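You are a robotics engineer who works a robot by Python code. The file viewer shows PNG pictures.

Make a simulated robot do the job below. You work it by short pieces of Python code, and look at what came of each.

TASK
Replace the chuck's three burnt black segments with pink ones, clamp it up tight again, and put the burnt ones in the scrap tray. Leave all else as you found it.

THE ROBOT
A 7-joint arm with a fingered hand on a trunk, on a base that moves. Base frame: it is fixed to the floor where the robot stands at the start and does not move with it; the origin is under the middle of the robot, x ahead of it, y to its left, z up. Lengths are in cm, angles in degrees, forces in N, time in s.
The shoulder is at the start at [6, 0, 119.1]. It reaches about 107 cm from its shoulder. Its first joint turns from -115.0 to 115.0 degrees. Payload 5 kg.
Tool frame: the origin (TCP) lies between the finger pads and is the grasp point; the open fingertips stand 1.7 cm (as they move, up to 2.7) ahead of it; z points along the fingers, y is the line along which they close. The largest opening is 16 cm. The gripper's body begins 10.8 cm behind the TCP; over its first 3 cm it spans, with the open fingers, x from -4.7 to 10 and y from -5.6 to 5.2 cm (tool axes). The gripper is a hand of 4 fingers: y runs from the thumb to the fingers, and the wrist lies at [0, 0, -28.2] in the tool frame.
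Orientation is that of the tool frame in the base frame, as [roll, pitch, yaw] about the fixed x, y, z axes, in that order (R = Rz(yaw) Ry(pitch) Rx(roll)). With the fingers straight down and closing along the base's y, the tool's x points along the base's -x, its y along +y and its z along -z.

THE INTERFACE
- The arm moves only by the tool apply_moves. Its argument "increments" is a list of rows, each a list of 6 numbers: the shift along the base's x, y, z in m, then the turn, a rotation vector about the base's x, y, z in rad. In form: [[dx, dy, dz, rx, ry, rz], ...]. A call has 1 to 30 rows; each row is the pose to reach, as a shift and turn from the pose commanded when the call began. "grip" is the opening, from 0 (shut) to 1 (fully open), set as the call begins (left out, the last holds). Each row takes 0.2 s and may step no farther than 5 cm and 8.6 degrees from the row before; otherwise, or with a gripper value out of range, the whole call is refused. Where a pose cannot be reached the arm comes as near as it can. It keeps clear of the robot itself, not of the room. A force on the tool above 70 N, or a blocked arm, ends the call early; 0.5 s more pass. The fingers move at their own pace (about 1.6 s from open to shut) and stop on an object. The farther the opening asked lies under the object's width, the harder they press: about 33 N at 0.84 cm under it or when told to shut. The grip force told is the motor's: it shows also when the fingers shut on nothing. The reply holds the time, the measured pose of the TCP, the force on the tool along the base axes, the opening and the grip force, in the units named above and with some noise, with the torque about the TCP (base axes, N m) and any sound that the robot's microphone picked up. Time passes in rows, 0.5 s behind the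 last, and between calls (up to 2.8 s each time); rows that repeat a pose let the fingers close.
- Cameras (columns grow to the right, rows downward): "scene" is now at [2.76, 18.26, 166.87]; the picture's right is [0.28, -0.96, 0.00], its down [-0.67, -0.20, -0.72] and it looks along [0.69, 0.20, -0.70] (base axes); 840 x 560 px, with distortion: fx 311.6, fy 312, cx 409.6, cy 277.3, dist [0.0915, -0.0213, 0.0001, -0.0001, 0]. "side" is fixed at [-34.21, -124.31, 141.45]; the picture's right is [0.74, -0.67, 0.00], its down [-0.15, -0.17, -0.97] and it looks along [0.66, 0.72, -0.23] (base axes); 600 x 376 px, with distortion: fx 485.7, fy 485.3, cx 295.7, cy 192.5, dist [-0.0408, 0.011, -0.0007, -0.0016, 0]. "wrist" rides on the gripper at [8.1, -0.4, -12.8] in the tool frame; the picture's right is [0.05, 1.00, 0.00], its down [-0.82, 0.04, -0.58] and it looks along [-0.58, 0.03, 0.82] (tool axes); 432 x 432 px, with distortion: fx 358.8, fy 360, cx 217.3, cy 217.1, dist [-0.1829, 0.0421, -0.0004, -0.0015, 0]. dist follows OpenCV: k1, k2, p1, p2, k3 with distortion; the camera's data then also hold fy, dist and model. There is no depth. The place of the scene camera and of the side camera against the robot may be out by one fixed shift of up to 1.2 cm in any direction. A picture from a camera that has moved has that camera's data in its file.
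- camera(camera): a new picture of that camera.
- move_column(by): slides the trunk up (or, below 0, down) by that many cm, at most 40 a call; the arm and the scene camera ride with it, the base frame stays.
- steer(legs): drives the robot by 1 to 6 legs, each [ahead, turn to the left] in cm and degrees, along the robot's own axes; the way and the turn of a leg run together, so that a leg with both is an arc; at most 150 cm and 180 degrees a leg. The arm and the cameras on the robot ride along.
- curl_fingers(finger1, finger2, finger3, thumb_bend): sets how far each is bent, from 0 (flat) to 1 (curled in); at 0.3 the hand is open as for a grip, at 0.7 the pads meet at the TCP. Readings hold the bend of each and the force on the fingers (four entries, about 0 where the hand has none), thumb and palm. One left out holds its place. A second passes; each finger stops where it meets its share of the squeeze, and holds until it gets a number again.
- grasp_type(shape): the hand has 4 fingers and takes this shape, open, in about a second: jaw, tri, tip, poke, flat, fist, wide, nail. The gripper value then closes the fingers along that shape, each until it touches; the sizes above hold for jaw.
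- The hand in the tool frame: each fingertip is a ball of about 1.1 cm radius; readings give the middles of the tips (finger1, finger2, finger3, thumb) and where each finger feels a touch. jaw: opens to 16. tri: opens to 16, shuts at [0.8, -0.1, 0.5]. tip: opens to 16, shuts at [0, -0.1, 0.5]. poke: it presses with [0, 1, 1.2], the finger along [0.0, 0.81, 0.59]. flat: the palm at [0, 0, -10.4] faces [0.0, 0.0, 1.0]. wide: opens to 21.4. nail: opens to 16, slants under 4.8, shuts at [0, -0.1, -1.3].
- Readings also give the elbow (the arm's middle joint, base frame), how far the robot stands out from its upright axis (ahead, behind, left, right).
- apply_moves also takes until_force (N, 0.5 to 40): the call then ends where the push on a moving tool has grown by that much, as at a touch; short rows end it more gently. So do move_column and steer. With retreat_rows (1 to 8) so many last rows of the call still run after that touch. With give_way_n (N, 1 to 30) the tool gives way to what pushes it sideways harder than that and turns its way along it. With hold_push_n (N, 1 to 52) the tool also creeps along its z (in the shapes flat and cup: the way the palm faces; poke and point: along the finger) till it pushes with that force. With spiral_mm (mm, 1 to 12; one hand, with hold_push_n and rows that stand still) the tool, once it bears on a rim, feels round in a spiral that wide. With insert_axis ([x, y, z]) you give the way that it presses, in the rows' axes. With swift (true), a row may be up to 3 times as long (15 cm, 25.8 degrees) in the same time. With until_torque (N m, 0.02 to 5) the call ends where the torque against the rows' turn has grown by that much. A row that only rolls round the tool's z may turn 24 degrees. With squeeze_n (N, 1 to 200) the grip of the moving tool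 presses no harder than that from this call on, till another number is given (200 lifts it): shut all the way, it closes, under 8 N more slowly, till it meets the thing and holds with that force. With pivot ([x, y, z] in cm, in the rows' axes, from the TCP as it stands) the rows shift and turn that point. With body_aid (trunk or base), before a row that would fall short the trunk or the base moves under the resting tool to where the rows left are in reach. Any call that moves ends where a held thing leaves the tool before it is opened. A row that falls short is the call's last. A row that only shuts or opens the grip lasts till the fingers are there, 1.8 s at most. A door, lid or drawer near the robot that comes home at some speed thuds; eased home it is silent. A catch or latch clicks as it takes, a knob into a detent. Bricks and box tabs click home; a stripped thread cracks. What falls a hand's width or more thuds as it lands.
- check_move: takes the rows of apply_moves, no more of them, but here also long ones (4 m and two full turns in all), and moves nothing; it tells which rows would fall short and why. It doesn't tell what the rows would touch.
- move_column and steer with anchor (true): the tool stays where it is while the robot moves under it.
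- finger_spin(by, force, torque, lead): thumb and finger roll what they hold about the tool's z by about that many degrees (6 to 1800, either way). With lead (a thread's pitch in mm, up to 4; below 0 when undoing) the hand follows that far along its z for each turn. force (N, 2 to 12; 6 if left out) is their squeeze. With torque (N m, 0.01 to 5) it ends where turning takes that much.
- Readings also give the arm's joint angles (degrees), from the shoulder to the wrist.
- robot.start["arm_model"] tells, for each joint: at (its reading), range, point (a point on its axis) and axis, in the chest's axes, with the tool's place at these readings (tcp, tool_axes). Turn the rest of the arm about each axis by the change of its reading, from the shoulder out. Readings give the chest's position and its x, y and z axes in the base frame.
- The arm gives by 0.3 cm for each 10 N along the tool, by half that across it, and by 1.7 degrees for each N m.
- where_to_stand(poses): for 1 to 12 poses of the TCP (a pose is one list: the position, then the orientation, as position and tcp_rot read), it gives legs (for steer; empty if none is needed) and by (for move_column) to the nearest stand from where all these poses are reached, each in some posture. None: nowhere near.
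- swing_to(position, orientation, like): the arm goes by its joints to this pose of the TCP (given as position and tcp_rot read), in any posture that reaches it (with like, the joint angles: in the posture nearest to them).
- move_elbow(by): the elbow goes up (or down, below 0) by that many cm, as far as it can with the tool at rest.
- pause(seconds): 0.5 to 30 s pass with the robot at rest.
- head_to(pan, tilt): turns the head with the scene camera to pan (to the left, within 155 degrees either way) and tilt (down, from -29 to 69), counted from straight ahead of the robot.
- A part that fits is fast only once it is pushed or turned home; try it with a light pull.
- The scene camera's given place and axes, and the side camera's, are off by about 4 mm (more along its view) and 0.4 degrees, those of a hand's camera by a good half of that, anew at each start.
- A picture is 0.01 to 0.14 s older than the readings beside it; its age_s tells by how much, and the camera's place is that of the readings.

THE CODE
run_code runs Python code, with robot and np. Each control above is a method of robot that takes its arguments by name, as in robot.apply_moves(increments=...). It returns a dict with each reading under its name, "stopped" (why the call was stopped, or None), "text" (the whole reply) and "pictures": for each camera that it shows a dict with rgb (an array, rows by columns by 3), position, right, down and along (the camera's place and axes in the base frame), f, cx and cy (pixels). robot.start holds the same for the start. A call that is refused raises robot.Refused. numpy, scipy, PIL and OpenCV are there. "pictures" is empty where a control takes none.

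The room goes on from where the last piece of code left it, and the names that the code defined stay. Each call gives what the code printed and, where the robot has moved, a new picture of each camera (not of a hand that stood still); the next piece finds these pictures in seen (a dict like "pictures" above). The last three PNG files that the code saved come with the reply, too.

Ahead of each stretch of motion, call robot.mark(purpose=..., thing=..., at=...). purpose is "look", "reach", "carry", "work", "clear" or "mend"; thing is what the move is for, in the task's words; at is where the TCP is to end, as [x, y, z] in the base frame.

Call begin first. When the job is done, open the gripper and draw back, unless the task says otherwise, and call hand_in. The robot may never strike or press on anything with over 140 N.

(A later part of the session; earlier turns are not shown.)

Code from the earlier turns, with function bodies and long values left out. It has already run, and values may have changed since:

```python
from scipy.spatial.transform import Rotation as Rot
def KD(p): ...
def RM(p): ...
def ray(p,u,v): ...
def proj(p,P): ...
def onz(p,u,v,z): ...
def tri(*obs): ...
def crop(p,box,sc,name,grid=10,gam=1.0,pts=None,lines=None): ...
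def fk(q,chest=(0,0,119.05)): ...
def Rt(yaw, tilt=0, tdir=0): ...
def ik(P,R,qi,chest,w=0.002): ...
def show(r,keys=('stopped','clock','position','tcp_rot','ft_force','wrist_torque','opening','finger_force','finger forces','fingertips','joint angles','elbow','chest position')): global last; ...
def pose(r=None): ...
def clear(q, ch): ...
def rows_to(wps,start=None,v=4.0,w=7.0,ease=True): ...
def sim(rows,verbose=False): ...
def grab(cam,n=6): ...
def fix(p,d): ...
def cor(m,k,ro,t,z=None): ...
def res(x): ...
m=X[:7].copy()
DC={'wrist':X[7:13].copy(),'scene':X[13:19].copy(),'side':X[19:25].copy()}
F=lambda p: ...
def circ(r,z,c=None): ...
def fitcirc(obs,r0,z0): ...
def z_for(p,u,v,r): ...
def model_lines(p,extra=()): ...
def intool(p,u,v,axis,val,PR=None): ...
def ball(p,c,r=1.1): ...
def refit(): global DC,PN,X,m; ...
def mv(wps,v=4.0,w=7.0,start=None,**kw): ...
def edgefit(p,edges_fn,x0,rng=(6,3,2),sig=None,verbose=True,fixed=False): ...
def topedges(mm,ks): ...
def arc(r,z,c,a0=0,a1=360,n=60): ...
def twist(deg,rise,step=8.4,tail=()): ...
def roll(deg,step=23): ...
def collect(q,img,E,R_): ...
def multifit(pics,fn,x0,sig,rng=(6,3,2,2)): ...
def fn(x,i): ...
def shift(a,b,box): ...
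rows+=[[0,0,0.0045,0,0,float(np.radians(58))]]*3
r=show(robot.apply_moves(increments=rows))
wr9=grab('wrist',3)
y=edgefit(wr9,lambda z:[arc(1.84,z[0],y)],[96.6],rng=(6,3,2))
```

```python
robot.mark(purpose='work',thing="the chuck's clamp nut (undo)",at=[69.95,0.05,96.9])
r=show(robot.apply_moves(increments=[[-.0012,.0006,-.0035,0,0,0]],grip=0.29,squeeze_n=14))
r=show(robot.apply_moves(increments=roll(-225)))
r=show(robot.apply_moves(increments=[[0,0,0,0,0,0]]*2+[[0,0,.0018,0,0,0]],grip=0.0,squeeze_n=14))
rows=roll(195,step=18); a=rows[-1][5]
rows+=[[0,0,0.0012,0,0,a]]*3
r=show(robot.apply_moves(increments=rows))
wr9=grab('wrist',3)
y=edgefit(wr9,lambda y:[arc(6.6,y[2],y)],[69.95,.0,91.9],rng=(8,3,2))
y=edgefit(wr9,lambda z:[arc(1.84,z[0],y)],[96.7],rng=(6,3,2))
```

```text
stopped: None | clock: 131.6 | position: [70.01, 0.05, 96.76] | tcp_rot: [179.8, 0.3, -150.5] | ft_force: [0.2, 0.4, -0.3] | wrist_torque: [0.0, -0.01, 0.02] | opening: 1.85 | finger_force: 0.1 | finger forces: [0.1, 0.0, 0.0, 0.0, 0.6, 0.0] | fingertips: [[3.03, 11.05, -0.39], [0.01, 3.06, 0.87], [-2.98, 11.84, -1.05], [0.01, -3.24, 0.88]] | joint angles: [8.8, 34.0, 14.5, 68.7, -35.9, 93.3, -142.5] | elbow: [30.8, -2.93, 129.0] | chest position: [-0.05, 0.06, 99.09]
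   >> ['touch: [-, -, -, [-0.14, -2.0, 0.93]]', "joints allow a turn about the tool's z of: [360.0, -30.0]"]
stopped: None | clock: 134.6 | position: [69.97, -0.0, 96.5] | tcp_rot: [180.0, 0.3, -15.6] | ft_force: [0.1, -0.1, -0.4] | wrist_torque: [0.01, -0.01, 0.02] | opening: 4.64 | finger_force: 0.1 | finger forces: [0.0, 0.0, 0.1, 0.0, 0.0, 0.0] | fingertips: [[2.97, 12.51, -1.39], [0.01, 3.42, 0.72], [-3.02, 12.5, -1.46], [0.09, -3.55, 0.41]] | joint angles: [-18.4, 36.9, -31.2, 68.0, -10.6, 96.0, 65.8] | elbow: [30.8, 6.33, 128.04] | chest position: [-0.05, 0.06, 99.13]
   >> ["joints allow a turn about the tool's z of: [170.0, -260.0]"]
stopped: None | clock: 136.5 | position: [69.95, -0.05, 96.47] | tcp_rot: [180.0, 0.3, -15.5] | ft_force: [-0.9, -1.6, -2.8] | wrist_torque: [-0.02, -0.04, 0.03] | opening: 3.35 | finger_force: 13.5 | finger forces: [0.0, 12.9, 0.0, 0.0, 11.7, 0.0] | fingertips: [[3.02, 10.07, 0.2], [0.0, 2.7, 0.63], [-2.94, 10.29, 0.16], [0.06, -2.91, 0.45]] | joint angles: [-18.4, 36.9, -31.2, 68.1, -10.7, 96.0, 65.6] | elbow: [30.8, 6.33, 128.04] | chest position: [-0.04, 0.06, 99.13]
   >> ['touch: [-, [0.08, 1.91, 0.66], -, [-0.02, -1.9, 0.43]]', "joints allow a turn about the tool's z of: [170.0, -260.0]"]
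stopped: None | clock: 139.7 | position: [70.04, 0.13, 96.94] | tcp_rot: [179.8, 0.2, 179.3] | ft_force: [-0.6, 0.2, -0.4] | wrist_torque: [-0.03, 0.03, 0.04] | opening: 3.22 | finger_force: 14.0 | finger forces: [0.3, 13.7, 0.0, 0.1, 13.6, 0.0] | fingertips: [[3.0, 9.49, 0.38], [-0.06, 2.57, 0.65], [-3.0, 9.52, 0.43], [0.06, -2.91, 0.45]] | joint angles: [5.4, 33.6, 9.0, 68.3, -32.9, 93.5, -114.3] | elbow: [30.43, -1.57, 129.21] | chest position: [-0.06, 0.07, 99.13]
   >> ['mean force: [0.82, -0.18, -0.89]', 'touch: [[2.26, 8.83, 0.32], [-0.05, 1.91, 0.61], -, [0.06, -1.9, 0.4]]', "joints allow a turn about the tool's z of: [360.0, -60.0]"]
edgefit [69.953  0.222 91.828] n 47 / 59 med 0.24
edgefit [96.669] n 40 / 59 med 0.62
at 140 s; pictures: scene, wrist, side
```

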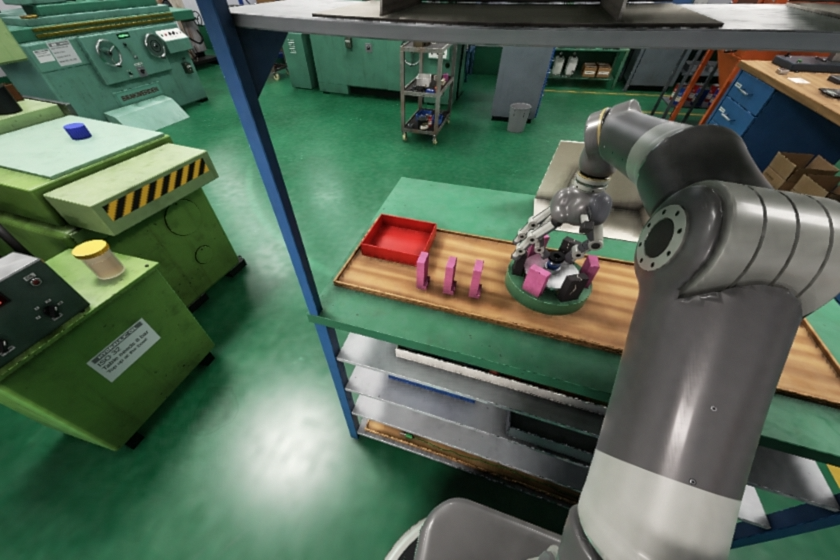

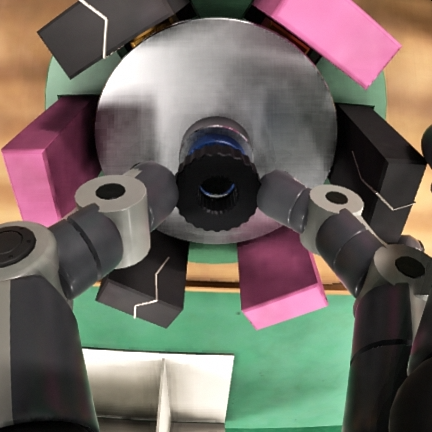

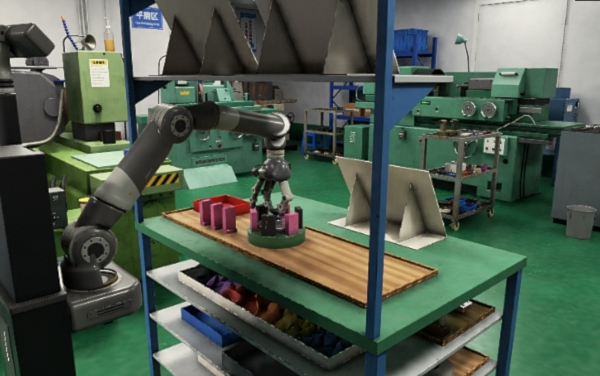

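```python
robot.mark(purpose='carry',thing="the clamp nut, to a free spot on the board",at=[59,-25,88])
P,R=pose()
r=mv([((P[0],P[1],98.6),R)],v=1.2,until_force=5)
wr10=grab('wrist',3)
if not r['stopped'] and r['position'][2]>98.3:
    wps=[((69.7,-0.8,100.5),Rt(180)),((62,-18,100.5),Rt(180)),((59.3,-24.3,96),Rt(180)),((59,-25,89.3),Rt(180))]
    sim(rows_to(wps,v=3.5)); r=mv(wps,v=3.5)
sc10=grab('scene',8); sd10=grab('side',8); wr11=grab('wrist',3)
crop(wr10,(110,60,330,260),5,'a.png',gam=.5)
crop(sc10,(500,226,606,320),10,'b.png',gam=.6)
```

```text
stopped: None | clock: 140.8 | position: [69.95, 0.06, 98.65] | tcp_rot: [179.9, 0.2, 179.2] | ft_force: [-0.1, 0.0, -1.0] | wrist_torque: [-0.01, 0.01, -0.02] | opening: 3.22 | finger_force: 14.0 | finger forces: [0.0, 13.7, 0.0, 0.0, 13.7, 0.1] | fingertips: [[2.98, 9.39, 0.41], [-0.06, 2.57, 0.65], [-3.0, 9.52, 0.43], [0.06, -2.91, 0.45]] | joint angles: [5.2, 33.3, 8.8, 66.5, -34.0, 96.3, -115.6] | elbow: [30.87, -1.63, 129.24] | chest position: [-0.06, 0.07, 99.13]
   >> ['touch: [-, [0.06, 1.94, 0.7], -, [0.03, -1.95, 0.4]]', "joints allow a turn about the tool's z of: [360.0, -60.0]"]
n 13 end q [  28.   28.    4.   88.  -23.   75. -135.] max err 0.0 min shelf gap 5.5
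stopped: None | clock: 143.8 | position: [59.0, -24.95, 89.13] | tcp_rot: [180.0, -0.1, -179.8] | ft_force: [-0.3, -0.2, -0.7] | wrist_torque: [-0.01, 0.01, 0.01] | opening: 3.22 | finger_force: 13.9 | finger forces: [0.0, 13.6, 0.0, 0.1, 13.6, 0.0] | fingertips: [[2.98, 9.39, 0.41], [-0.06, 2.57, 0.65], [-3.0, 9.52, 0.43], [0.06, -2.91, 0.45]] | joint angles: [28.7, 28.2, 4.7, 88.3, -23.6, 75.1, -134.5] | elbow: [25.22, -10.29, 131.33] | chest position: [-0.07, 0.06, 99.13]
   >> ['touch: [-, [-0.03, 1.88, 0.59], -, [-0.05, -1.88, 0.32]]', "joints allow a turn about the tool's z of: [360.0, -40.0]"]
at 144 s; pictures: scene, wrist, side, a.png, b.png
```

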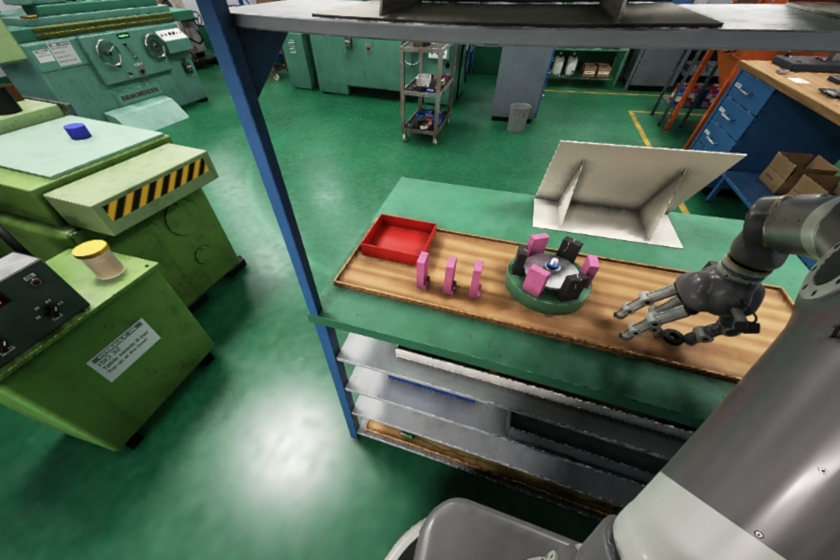

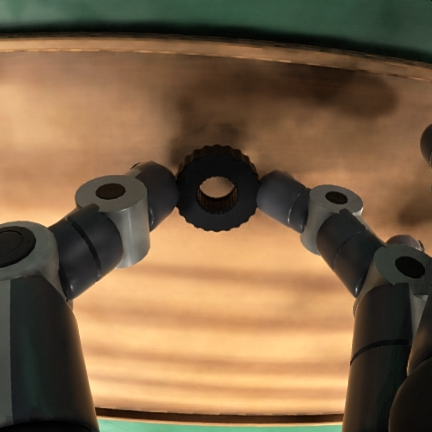

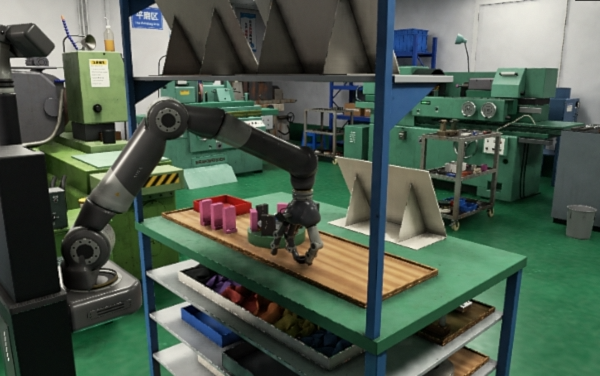

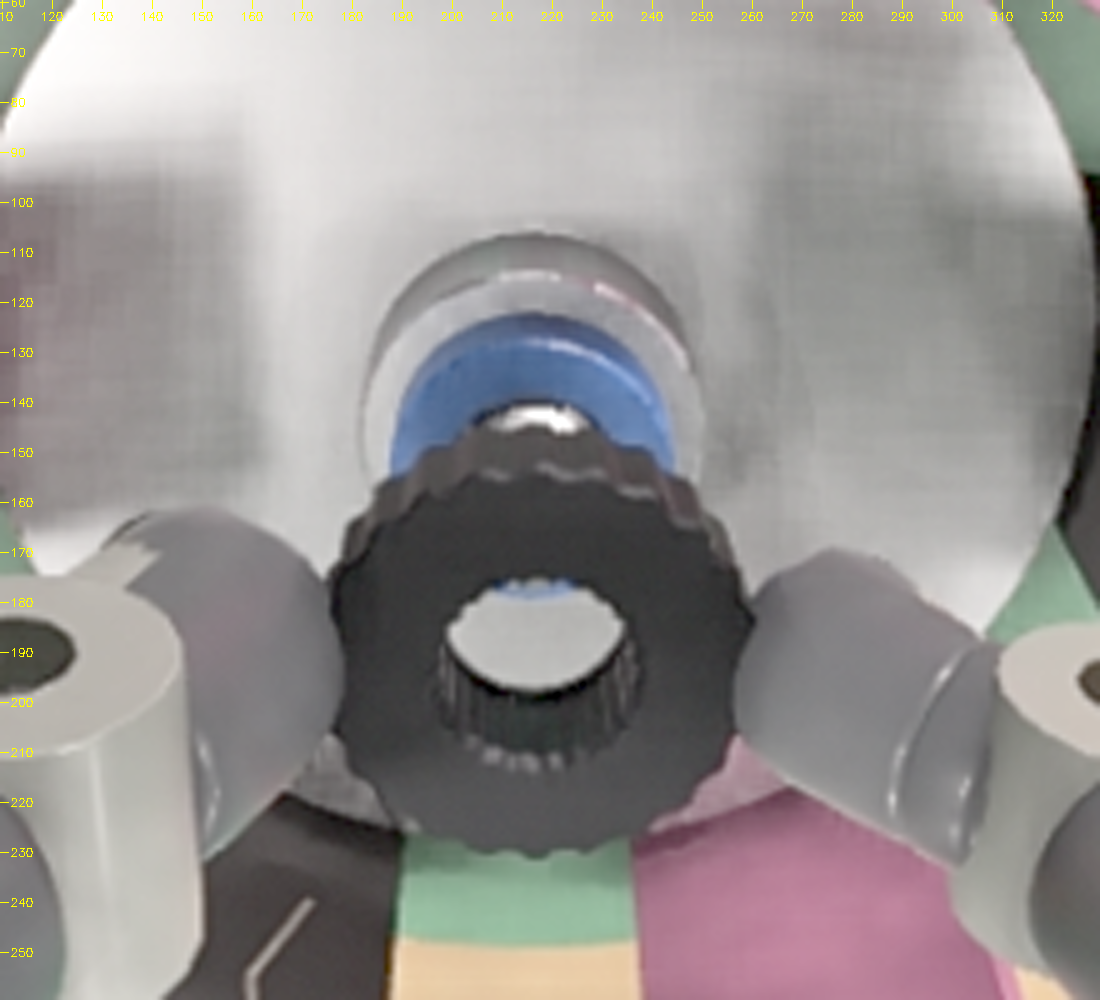

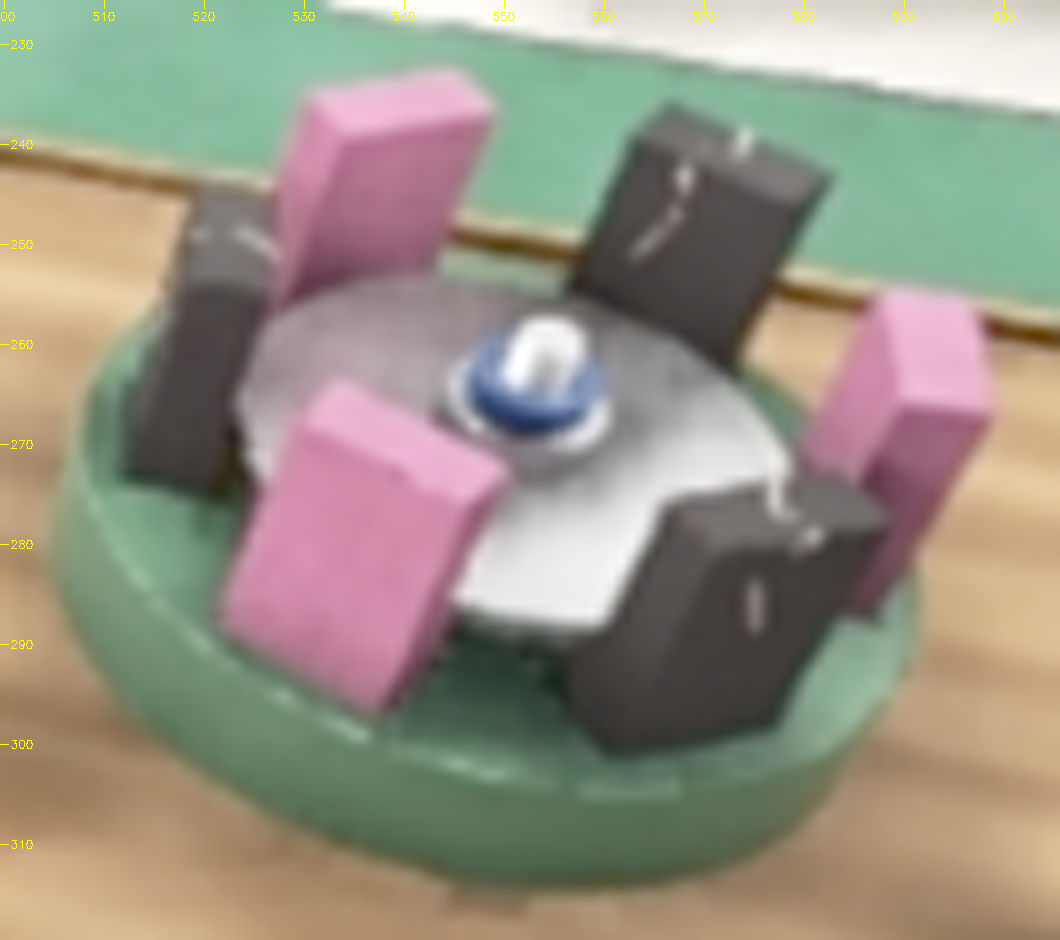

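```python
CAMT=np.array([8.13,-0.33,-12.9]); CAMR=np.array([[0.051,0.999,-0.001],[-0.816,0.042,-0.577],[-0.576,0.030,0.817]]); CAMR=Rot.from_matrix(CAMR).as_matrix()
def tcp_of(p):
    R=RM(p).T@CAMR; return p['position']-R@CAMT,R
def toolcam(p):
    q=dict(p); q['position']=CAMT.copy(); q['right'],q['down'],q['along']=CAMR; return F(q)
for p in (wr10,wr11):
    print(tcp_of(p)[0]); q=toolcam(p)
    y=edgefit(q,lambda y:[arc(.85,y[2],y),arc(1.84,y[2],y,110,250,30),arc(1.84,y[2],y,-50,50,30)],[0,0,.15],rng=(6,3,2),fixed=True)
    edgefit(q,lambda z:[arc(.85,z[0],y,130,230,20)],[1.3],rng=(6,3,2),fixed=True)
    edgefit(q,lambda z:[arc(1.84,z[0],y,-40,40,20)],[1.3],rng=(4,3,2),fixed=True)
c=edgefit(wr10,lambda y:[arc(6.6,y[2],y)],[69.95,.1,91.9],rng=(8,3,2))
for nm,u,v,rr in (('hub bot',216,106,1.85),('hub top',216,114,1.85),('blue bot',217,122,1.5),('blue top',217,127.5,1.5)):
    zs=np.linspace(91,96,501); print(nm,zs[np.argmin([abs(np.hypot(*(onz(F(wr10),u,v,z)[:2]-c[:2]))-rr) for z in zs])])
print('blue dia',np.linalg.norm(onz(F(wr10),188,151,94.1)-onz(F(wr10),244.5,151,94.1)),'hub dia',np.linalg.norm(onz(F(wr10),182,145,93.3)-onz(F(wr10),251,145,93.3)))
crop(sd10,(240,195,330,275),12,'a.png',gam=.6)
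crop(sc10,(640,310,720,360),12,'b.png',gam=.5)
crop(wr11,(150,120,290,250),7,'c.png',gam=.4)
```

```text
[69.816  0.24  98.464]
edgefit [ 0.168  0.049 -0.112] n 108 / 117 med 0.71
edgefit [1.025] n 19 / 19 med 0.26
edgefit [0.879] n 13 / 19 med 0.92
[ 59.03  -25.018  89.178]
edgefit [ 0.253  0.045 -0.294] n 107 / 117 med 0.72
edgefit [0.888] n 19 / 19 med 0.27
numpy/_core/fromnumeric.py:3860: RuntimeWarning: Mean of empty slice.
  return _methods._mean(a, axis=axis, dtype=dtype,
numpy/_core/_methods.py:144: RuntimeWarning: invalid value encountered in scalar divide
  ret = ret.dtype.type(ret / rcount)
edgefit [1.3] n 0 / 19 med nan
edgefit [69.889  0.275 91.86 ] n 50 / 59 med 0.36
hub bot 91.86
hub top 93.2
blue bot 93.44
blue top 94.23
blue dia 2.964450207274495 hub dia 3.7545612932064714
at 144 s; pictures: a.png, b.png, c.png
```

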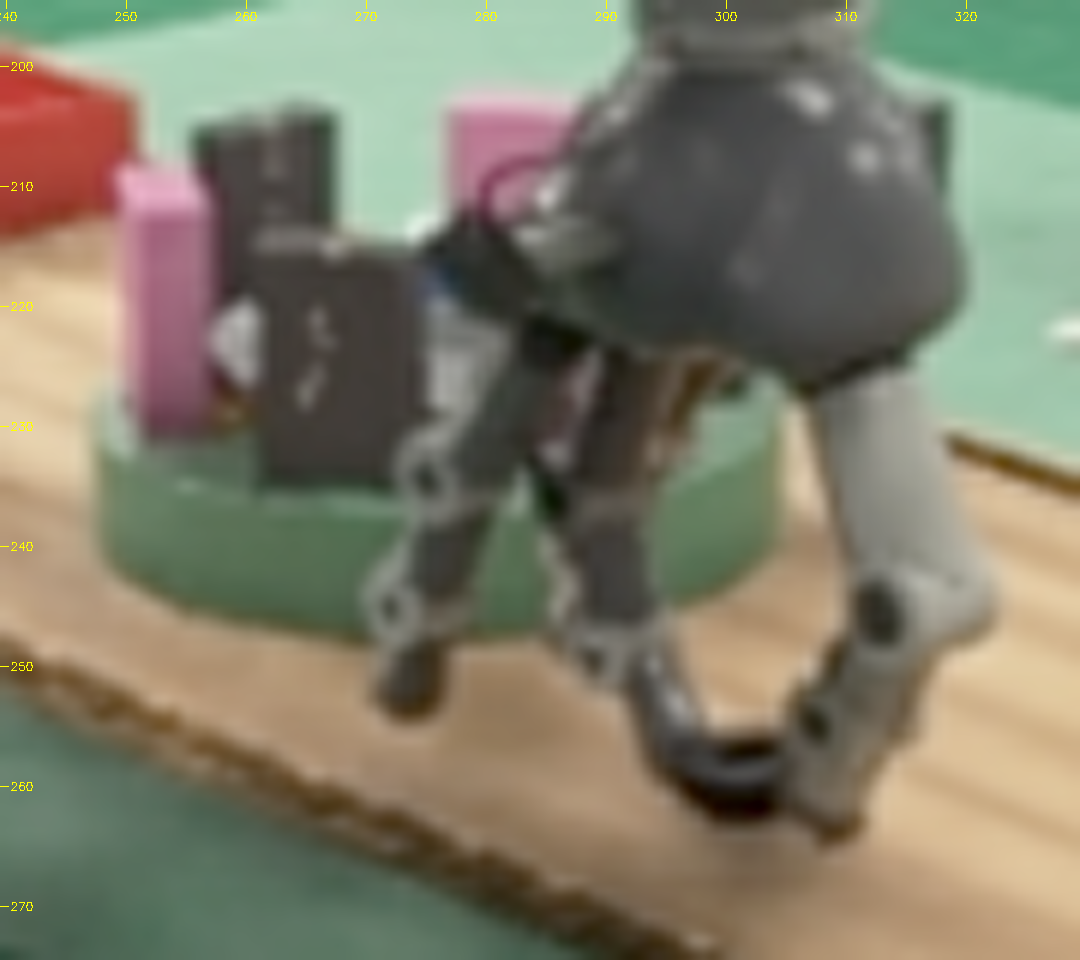

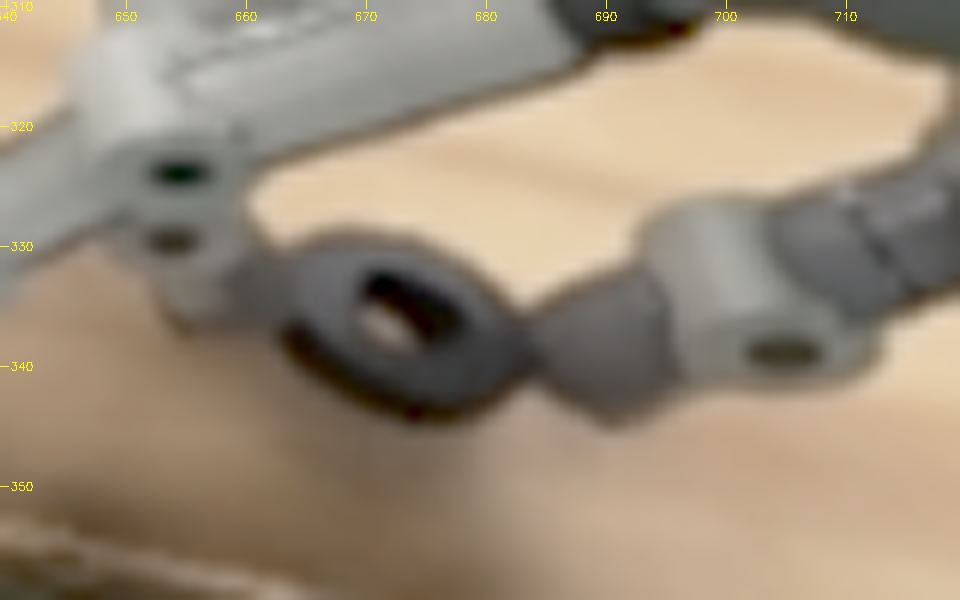

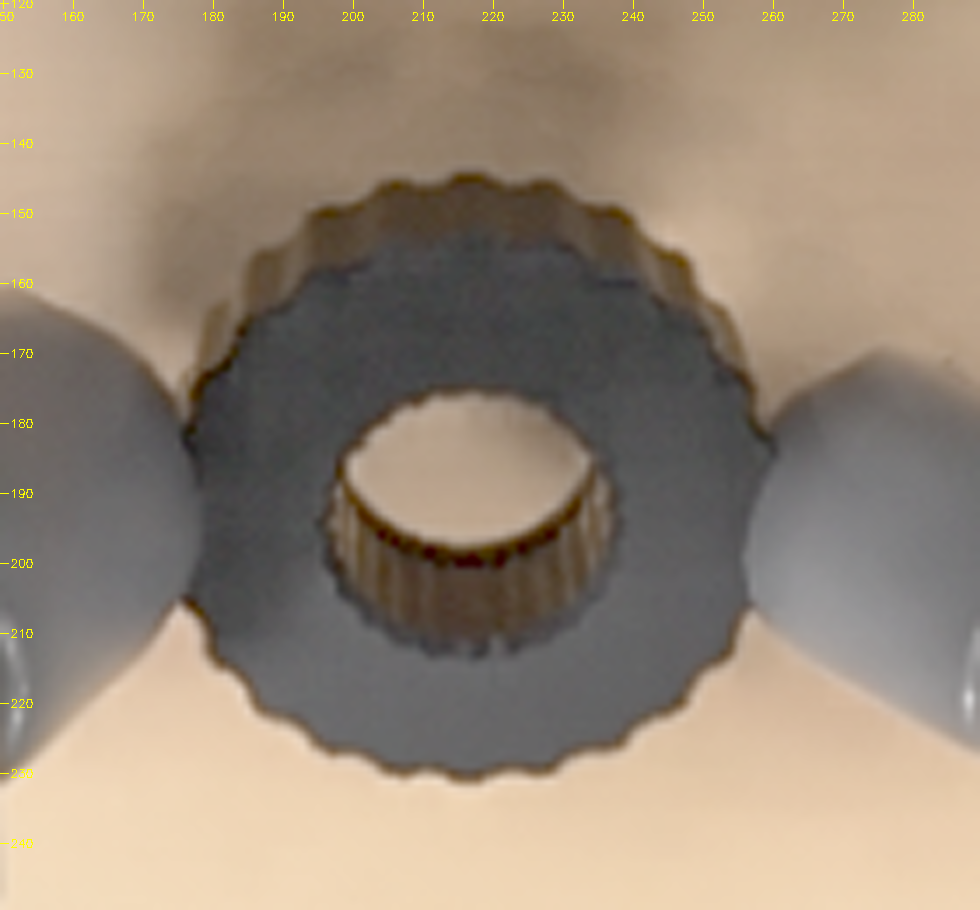

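```python
robot.mark(purpose='carry',thing="the clamp nut, to a free spot on the board",at=[59,-25,87.9])
r=show(robot.apply_moves(increments=[[0,0,-0.003*i,0,0,0] for i in range(1,9)],until_force=3))
```

```text
stopped: stopped in row 7: the force on the tool changed by as much as was asked; the commanded pose now lies on the row's line, as far along as the tool got | clock: 145.7 | position: [59.13, -24.97, 87.45] | tcp_rot: [179.9, -0.1, -179.8] | ft_force: [-0.2, -0.6, 0.0] | wrist_torque: [0.05, 0.02, -0.04] | opening: 3.25 | finger_force: 14.0 | finger forces: [0.0, 15.4, 0.0, 0.0, 14.2, 0.0] | fingertips: [[2.98, 9.39, 0.41], [-0.06, 2.57, 0.65], [-3.0, 9.52, 0.43], [0.06, -2.91, 0.45]] | joint angles: [28.7, 29.1, 4.8, 89.3, -22.9, 72.8, -133.7] | elbow: [25.61, -10.44, 131.29] | chest position: [-0.07, 0.06, 99.13]
   >> ['touch: [-, [0.0, 1.92, 0.72], -, [0.04, -1.87, 0.36]]', "joints allow a turn about the tool's z of: [360.0, -50.0]"]
at 146 s; pictures: scene, wrist, side
```

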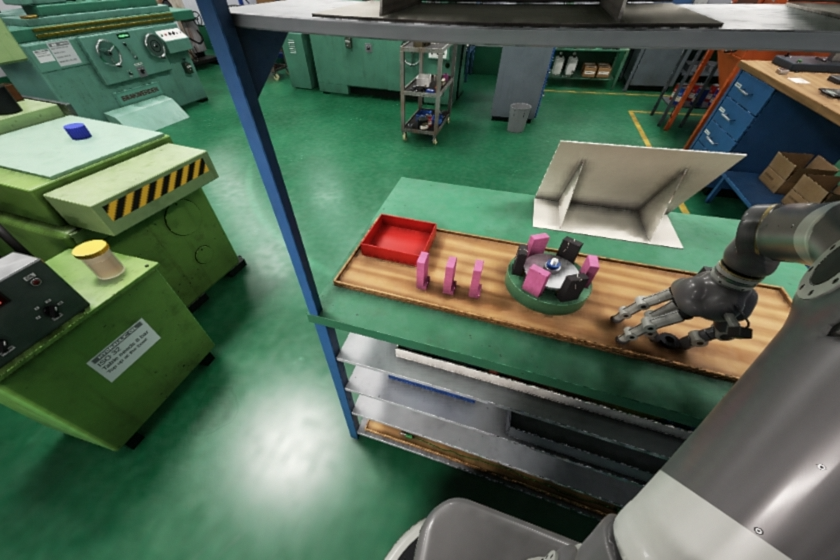

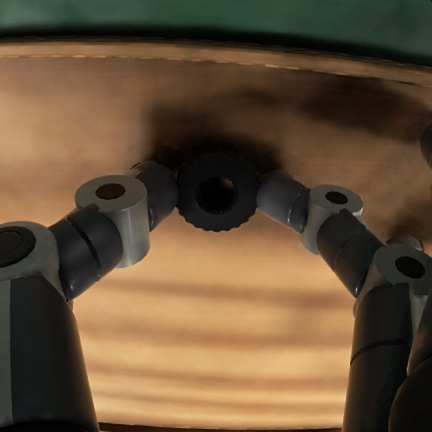

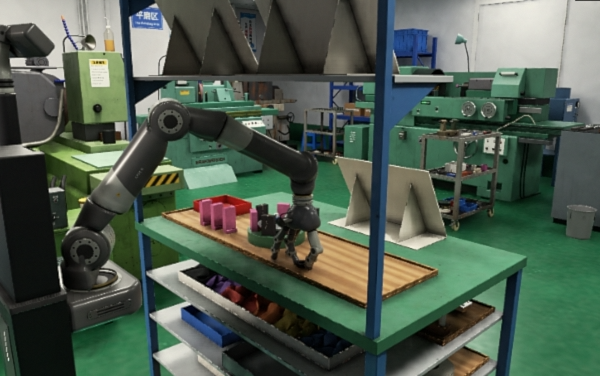

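```python
wr12=grab('wrist',3); print(tcp_of(wr12)[0])
robot.mark(purpose='clear',thing="the clamp nut",at=[59.1,-25,92])
r=show(robot.apply_moves(increments=[[0,0,0,0,0,0]]*2,grip=0.3))
wr13=grab('wrist',3); print(tcp_of(wr13)[0])
r=mv([((59.1,-25,93),Rt(180))],v=2.5)
wr14=grab('wrist',3); sd14=grab('side',8); sc14=grab('scene',8)
for p in (wr12,wr13,wr14):
    y=edgefit(p,lambda y:[arc(.85,y[2],y),arc(1.84,y[2],y,-60,60,30),arc(1.84,y[2],y,130,230,30)],[59,-25,87.1],rng=(8,3,2))
crop(wr13,(150,120,290,250),7,'a.png',gam=.4)
crop(wr14,(150,70,290,200),7,'b.png',gam=.4)
crop(sd14,(240,195,330,275),12,'c.png',gam=.6)
```

```text
[ 59.055 -24.888  87.618]
stopped: None | clock: 147.4 | position: [59.13, -24.96, 87.42] | tcp_rot: [180.0, -0.1, -179.8] | ft_force: [-0.5, 0.3, -1.1] | wrist_torque: [0.01, -0.01, -0.01] | opening: 4.19 | finger_force: 0.0 | finger forces: [0.0, 3.5, 0.1, 0.0, 3.4, 0.0] | fingertips: [[2.97, 11.59, -0.66], [0.0, 2.57, 0.44], [-3.05, 11.88, -1.09], [0.04, -3.1, 0.25]] | joint angles: [28.7, 29.1, 4.8, 89.3, -22.9, 72.8, -133.6] | elbow: [25.61, -10.44, 131.29] | chest position: [-0.06, 0.06, 99.13]
   >> ['mean force: [-0.05, -0.4, 0.57]', 'touch: [-, [-0.03, 1.73, 0.42], -, [-0.01, -2.15, 0.37]]', "joints allow a turn about the tool's z of: [360.0, -50.0]"]
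[ 59.045 -24.9    87.627]
stopped: None | clock: 149.1 | position: [59.02, -24.93, 93.29] | tcp_rot: [180.0, -0.1, -179.8] | ft_force: [-0.4, -0.4, 0.3] | wrist_torque: [0.02, 0.0, 0.0] | opening: 4.6 | finger_force: 0.0 | finger forces: [0.0, 0.0, 0.1, 0.0, 0.1, 0.0] | fingertips: [[3.01, 12.42, -1.51], [0.03, 3.5, 0.68], [-3.05, 11.88, -1.09], [0.02, -3.57, 0.4]] | joint angles: [28.7, 26.2, 4.8, 85.2, -25.6, 81.4, -137.1] | elbow: [24.37, -9.51, 132.1] | chest position: [-0.06, 0.06, 99.13]
   >> ["joints allow a turn about the tool's z of: [360.0, -40.0]"]
edgefit [ 58.705 -24.879  88.067] n 103 / 117 med 0.63
edgefit [ 58.964 -24.973  87.56 ] n 109 / 117 med 0.67
edgefit [ 58.95  -25.029  87.549] n 110 / 117 med 0.51
at 149 s; pictures: scene, wrist, side, a.png, b.png, c.png
```

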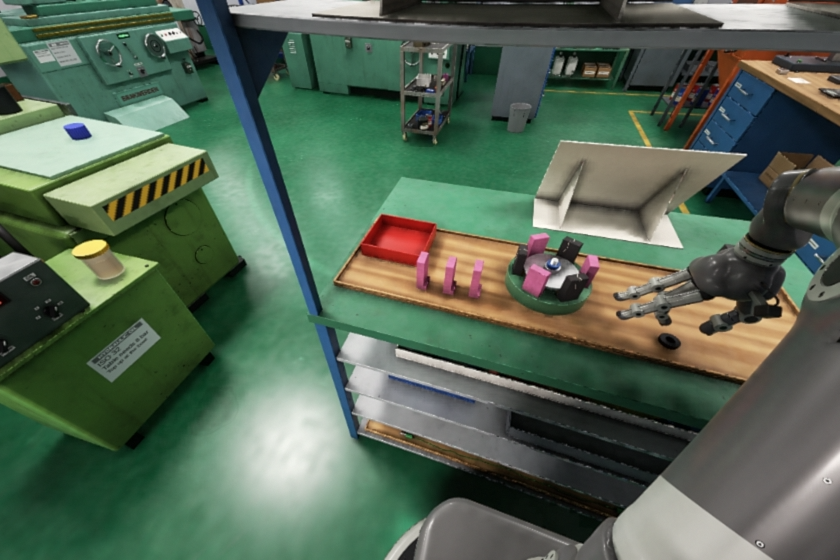

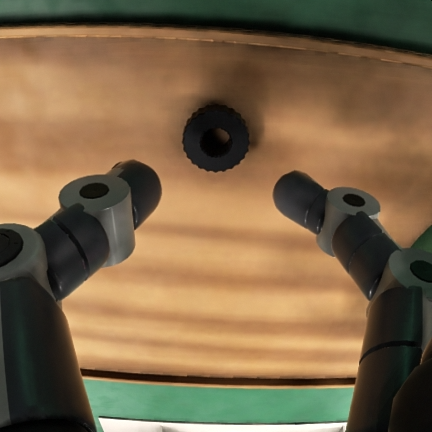

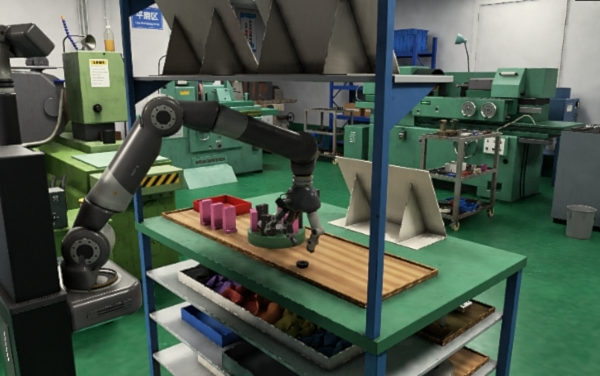

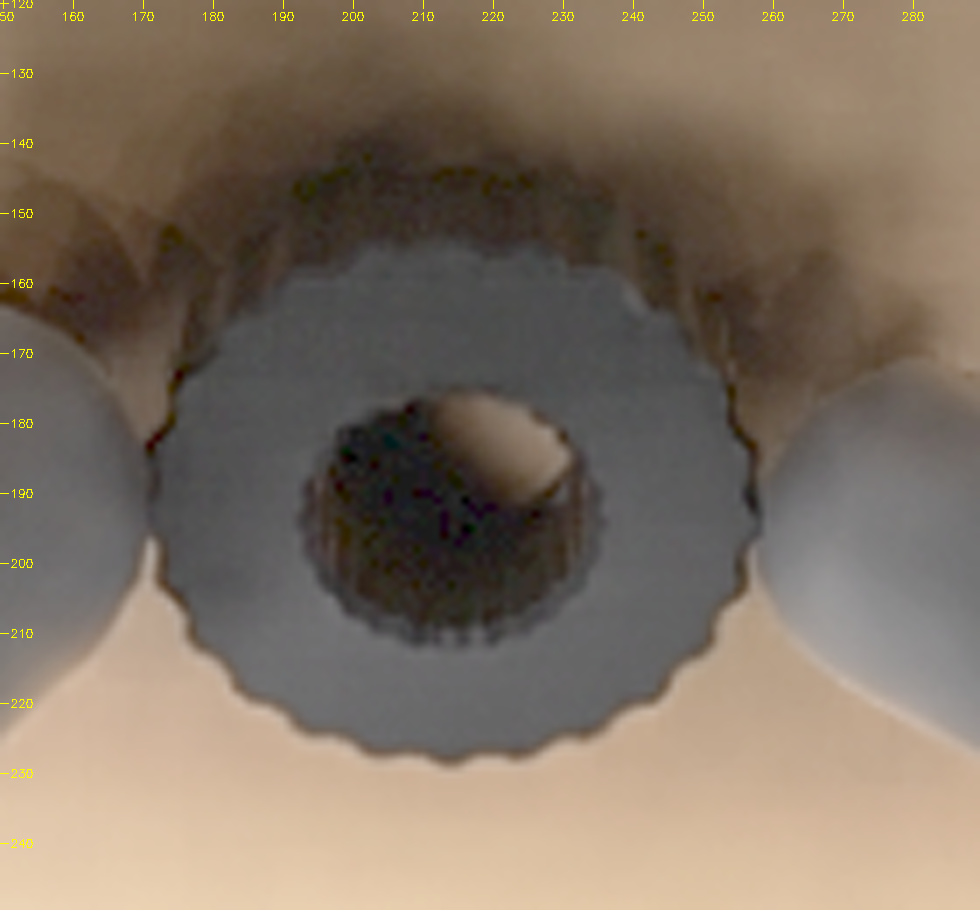

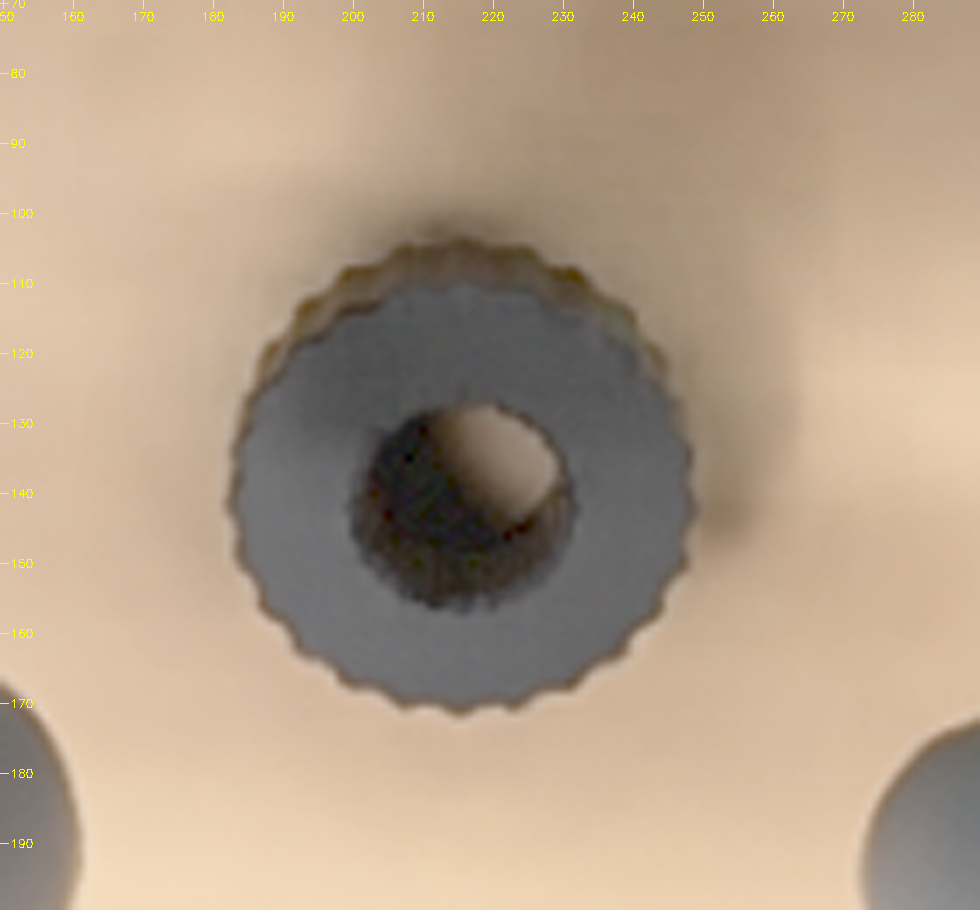

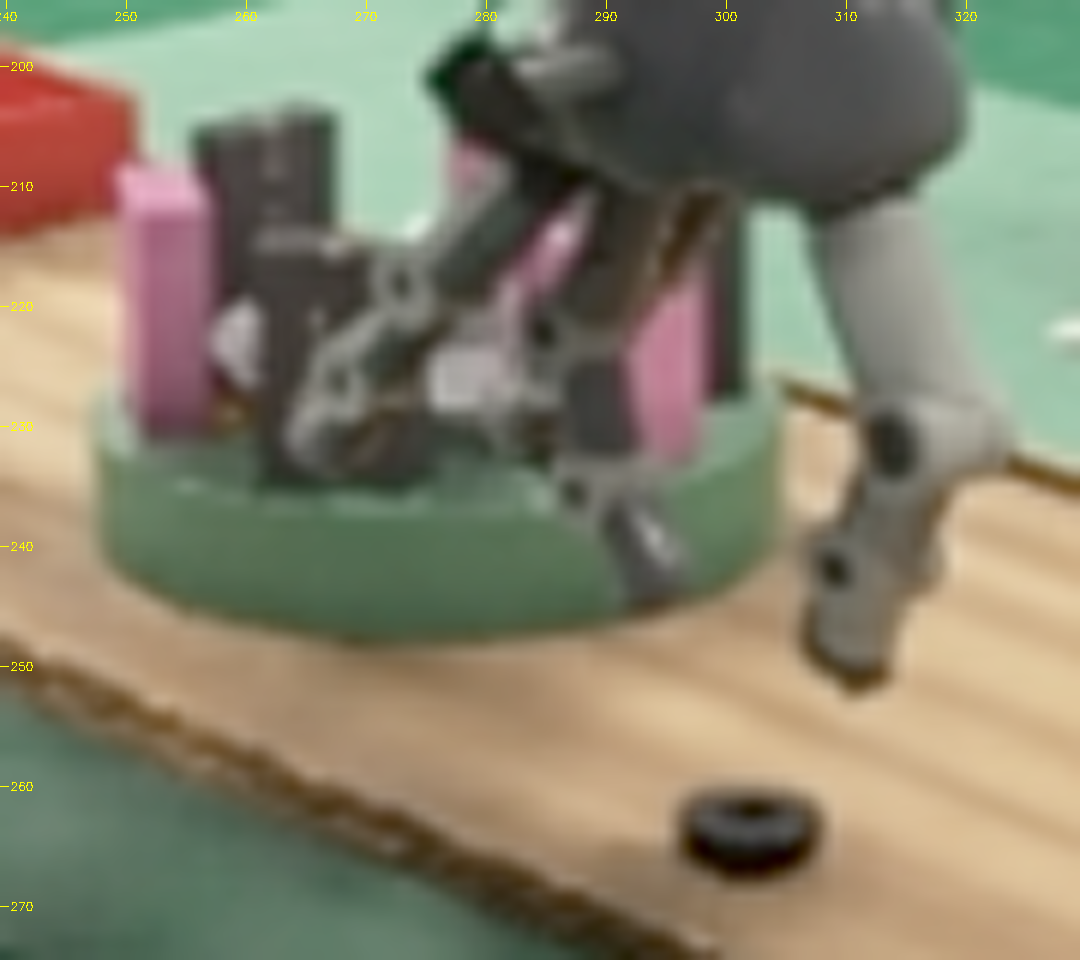

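```python
NUT=np.array([58.96,-25.0,87.55])
robot.mark(purpose='reach',thing="the chuck's clamp disc (by its hub)",at=[69.9,0.2,93.8])
r=show(robot.curl_fingers(finger1=0,finger2=0.565,finger3=0,thumb_bend=0.58)); print(r['bend'])
wps=[((60.5,-22,100),Rt(177)),((63,-15.5,101.5),Rt(170)),((69,-2,101.3),Rt(153)),((69.9,0.2,99.3),Rt(151))]
sim(rows_to(wps)); r=mv(wps,squeeze_n=42); print(r['bend'])
wr15=grab('wrist',4); print(tcp_of(wr15)[0])
x=edgefit(wr15,lambda x:topedges(np.r_[x,m[3:]],range(6)),[69.9,.2,31],rng=(10,5,2))
y=edgefit(wr15,lambda y:[arc(6.6,y[2],y)],[69.9,.2,91.9],rng=(8,3,2))
edgefit(wr15,lambda y:[arc(10.15,y[2],y)],[69.9,.2,90],rng=(8,3,2))
crop(wr15,(0,0,432,432),2.5,'a.png',grid=20,gam=.6,lines=[proj(F(wr15),np.array(e)) for e in topedges(np.r_[x,m[3:]],range(6))])
crop(wr15,(165,90,270,195),8,'b.png',gam=.8)
```

```text
stopped: None | clock: 150.3 | position: [59.02, -24.93, 93.26] | tcp_rot: [180.0, -0.1, -179.8] | ft_force: [-0.5, 0.9, 0.7] | wrist_torque: [-0.03, 0.02, 0.01] | opening: 15.21 | finger_force: 0.1 | finger forces: [0.1, 0.1, 0.1, 0.0, 0.0, 0.0] | fingertips: [[3.05, 12.52, -1.63], [0.0, 3.86, 0.73], [-3.0, 11.57, -0.68], [0.1, -3.75, 0.42]] | joint angles: [28.7, 26.2, 4.8, 85.2, -25.6, 81.4, -137.0] | elbow: [24.27, -9.4, 132.08] | chest position: [-0.06, 0.06, 99.13]
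   >> ['mean force: [0.0, 0.05, 0.0]']
[0.01, 0.56, 0.08, 0.58]
n 11 end q [  3.  33.   5.  65. -32.  98. -89.] max err 0.0 min shelf gap 5.0
stopped: None | clock: 153.0 | position: [69.85, 0.16, 99.1] | tcp_rot: [-180.0, 0.0, 150.9] | ft_force: [-0.4, 0.2, -0.3] | wrist_torque: [0.0, -0.04, -0.01] | opening: 15.33 | finger_force: 0.0 | finger forces: [0.0, 0.1, 0.0, 0.1, 0.0, 0.0] | fingertips: [[3.02, 12.58, -1.65], [0.0, 3.86, 0.73], [-2.97, 12.57, -1.45], [0.1, -3.75, 0.42]] | joint angles: [2.8, 33.2, 5.0, 65.5, -32.6, 97.8, -89.0] | elbow: [30.82, -1.11, 129.5] | chest position: [-0.06, 0.06, 99.13]
   >> ["joints allow a turn about the tool's z of: [340.0, -90.0]"]
[0.01, 0.56, 0.0, 0.58]
[69.737  0.131 99.107]
edgefit [69.888  0.149 30.288] n 134 / 192 med 0.42
edgefit [69.9    0.145 91.884] n 50 / 59 med 0.23
edgefit [69.892  0.171 89.911] n 20 / 59 med 0.28
at 153 s; pictures: scene, wrist, side, a.png, b.png
```

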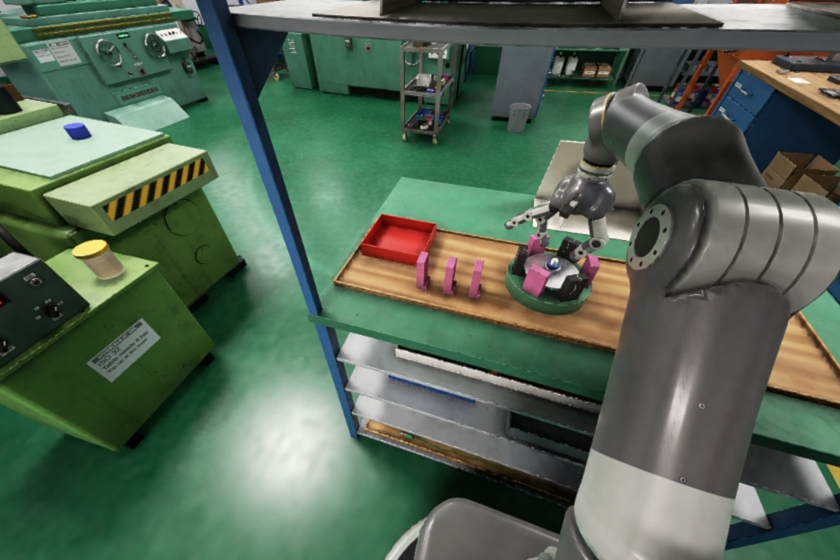

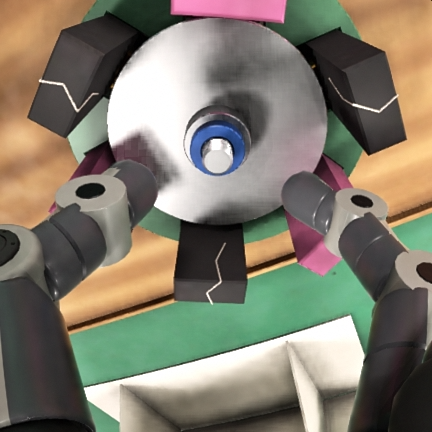

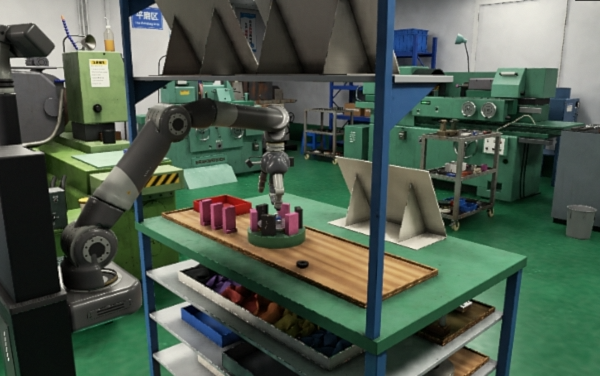

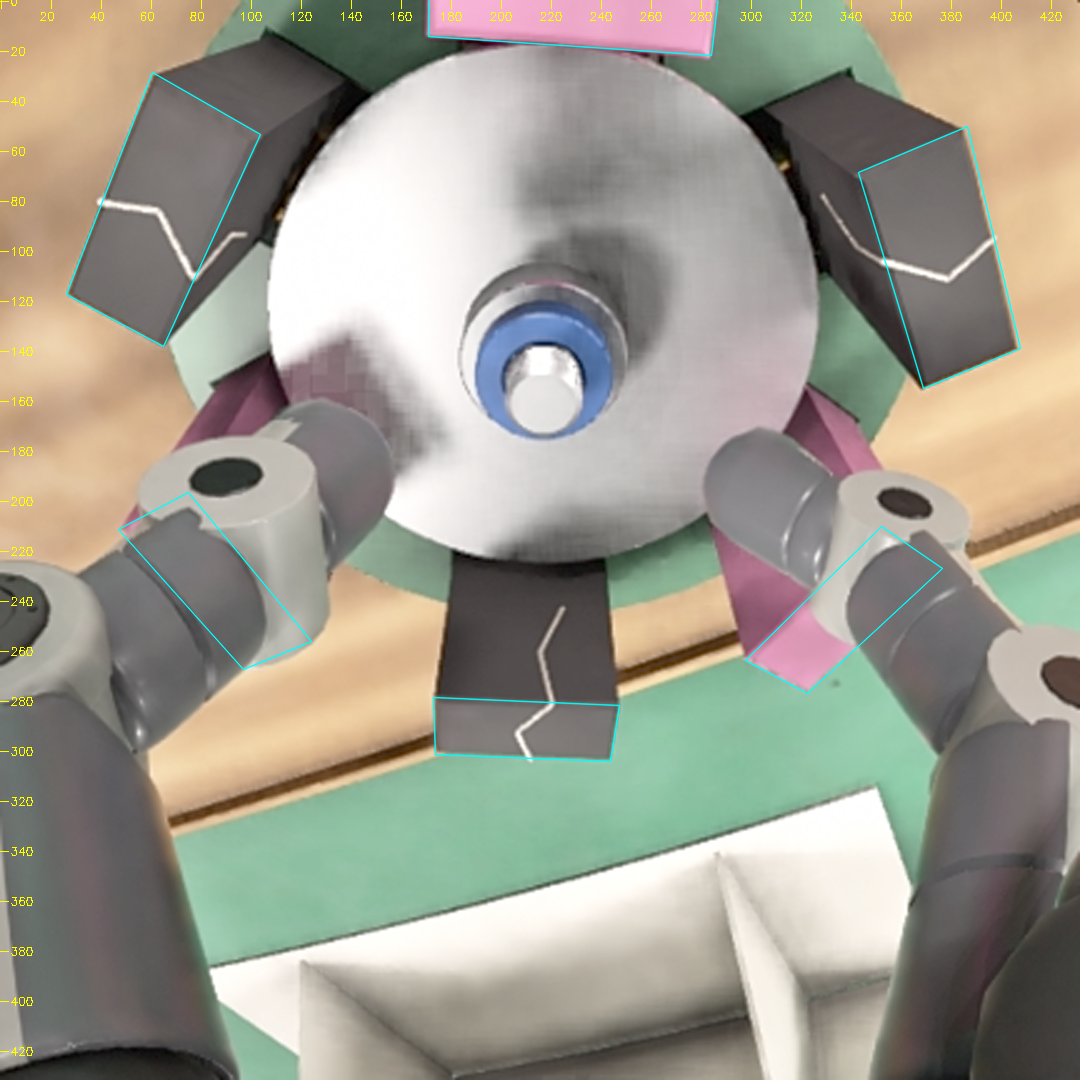

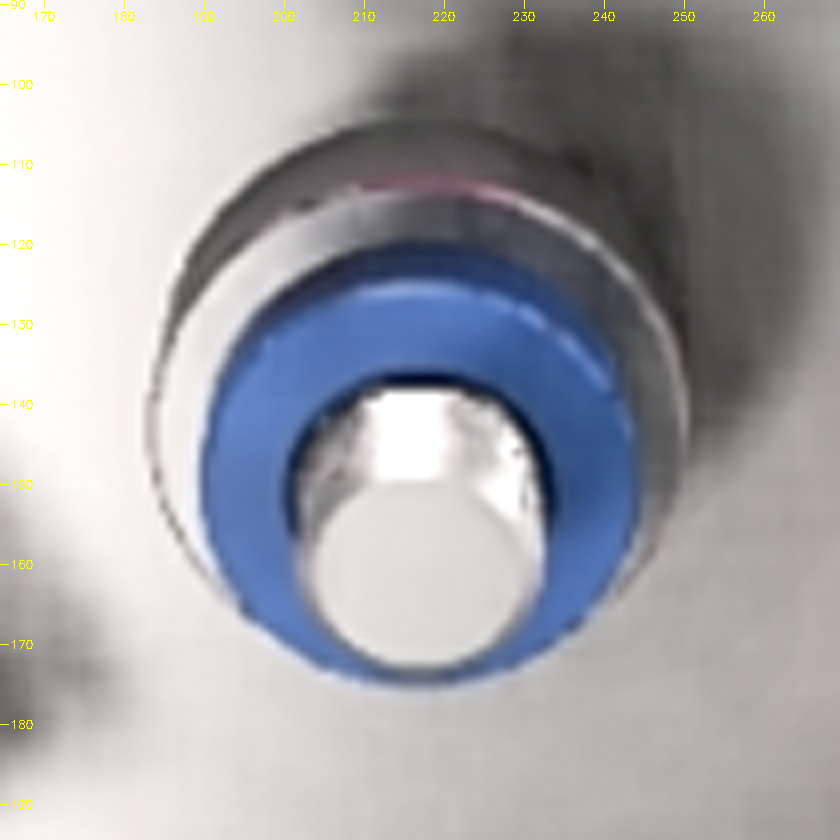

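```python
q=toolcam(wr15)
def onx(q,u,v,x):
    o,d=ray(q,u,v); return o+d*(x-o[0])/d[0]
for h in (1.1,1.3,1.5,1.7):
    print(h,'thumb IP',onx(q,90,190.5,h),'r',np.linalg.norm(onx(q,90,190.5,h)-onx(q,126,190.5,h)).round(2),'far rim',onx(q,100,265,-h),'| MP(closed)',onx(q,10,242,h),np.linalg.norm(onx(q,10,242,h)-onx(q,48,243,h)).round(2),'| DIP',onx(q,361.5,201,h),'PIP',onx(q,429,271,h))
P,R=tcp_of(wr14)
print(R.T@(tri((F(wr14),94.5,190),(F(sd14),309,242))[0]-P),R.T@(tri((F(wr14),0,243),(F(sd14),313.8,231.3))[0]-P))
sd15=grab('side',8); sc15=grab('scene',8)
crop(sd15,(250,150,310,230),12,'a.png',gam=.6)
crop(sc15,(495,165,625,290),8,'b.png',gam=.6)
```

```text
1.1 thumb IP [ 1.1   -4.707 -1.707] r 1.35 far rim [-1.1   -4.208 -3.323] | MP(closed) [ 1.1   -6.37  -4.873] 1.25 | DIP [ 1.1    5.574 -1.644] PIP [ 1.1    6.522 -5.53 ]
1.3 thumb IP [ 1.3   -4.579 -2.033] r 1.31 far rim [-1.3   -4.294 -3.112] | MP(closed) [ 1.3   -6.194 -5.108] 1.21 | DIP [ 1.3    5.402 -1.973] PIP [ 1.3    6.323 -5.746]
1.5 thumb IP [ 1.5   -4.451 -2.36 ] r 1.27 far rim [-1.5  -4.38 -2.9 ] | MP(closed) [ 1.5   -6.018 -5.342] 1.17 | DIP [ 1.5    5.23  -2.301] PIP [ 1.5    6.124 -5.961]
1.7 thumb IP [ 1.7   -4.324 -2.687] r 1.23 far rim [-1.7   -4.465 -2.688] | MP(closed) [ 1.7   -5.842 -5.577] 1.14 | DIP [ 1.7    5.059 -2.63 ] PIP [ 1.7    5.925 -6.177]
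[ 1.388 -4.371 -2.103] [ 1.509 -6.252 -5.655]
at 153 s; pictures: a.png, b.png
```

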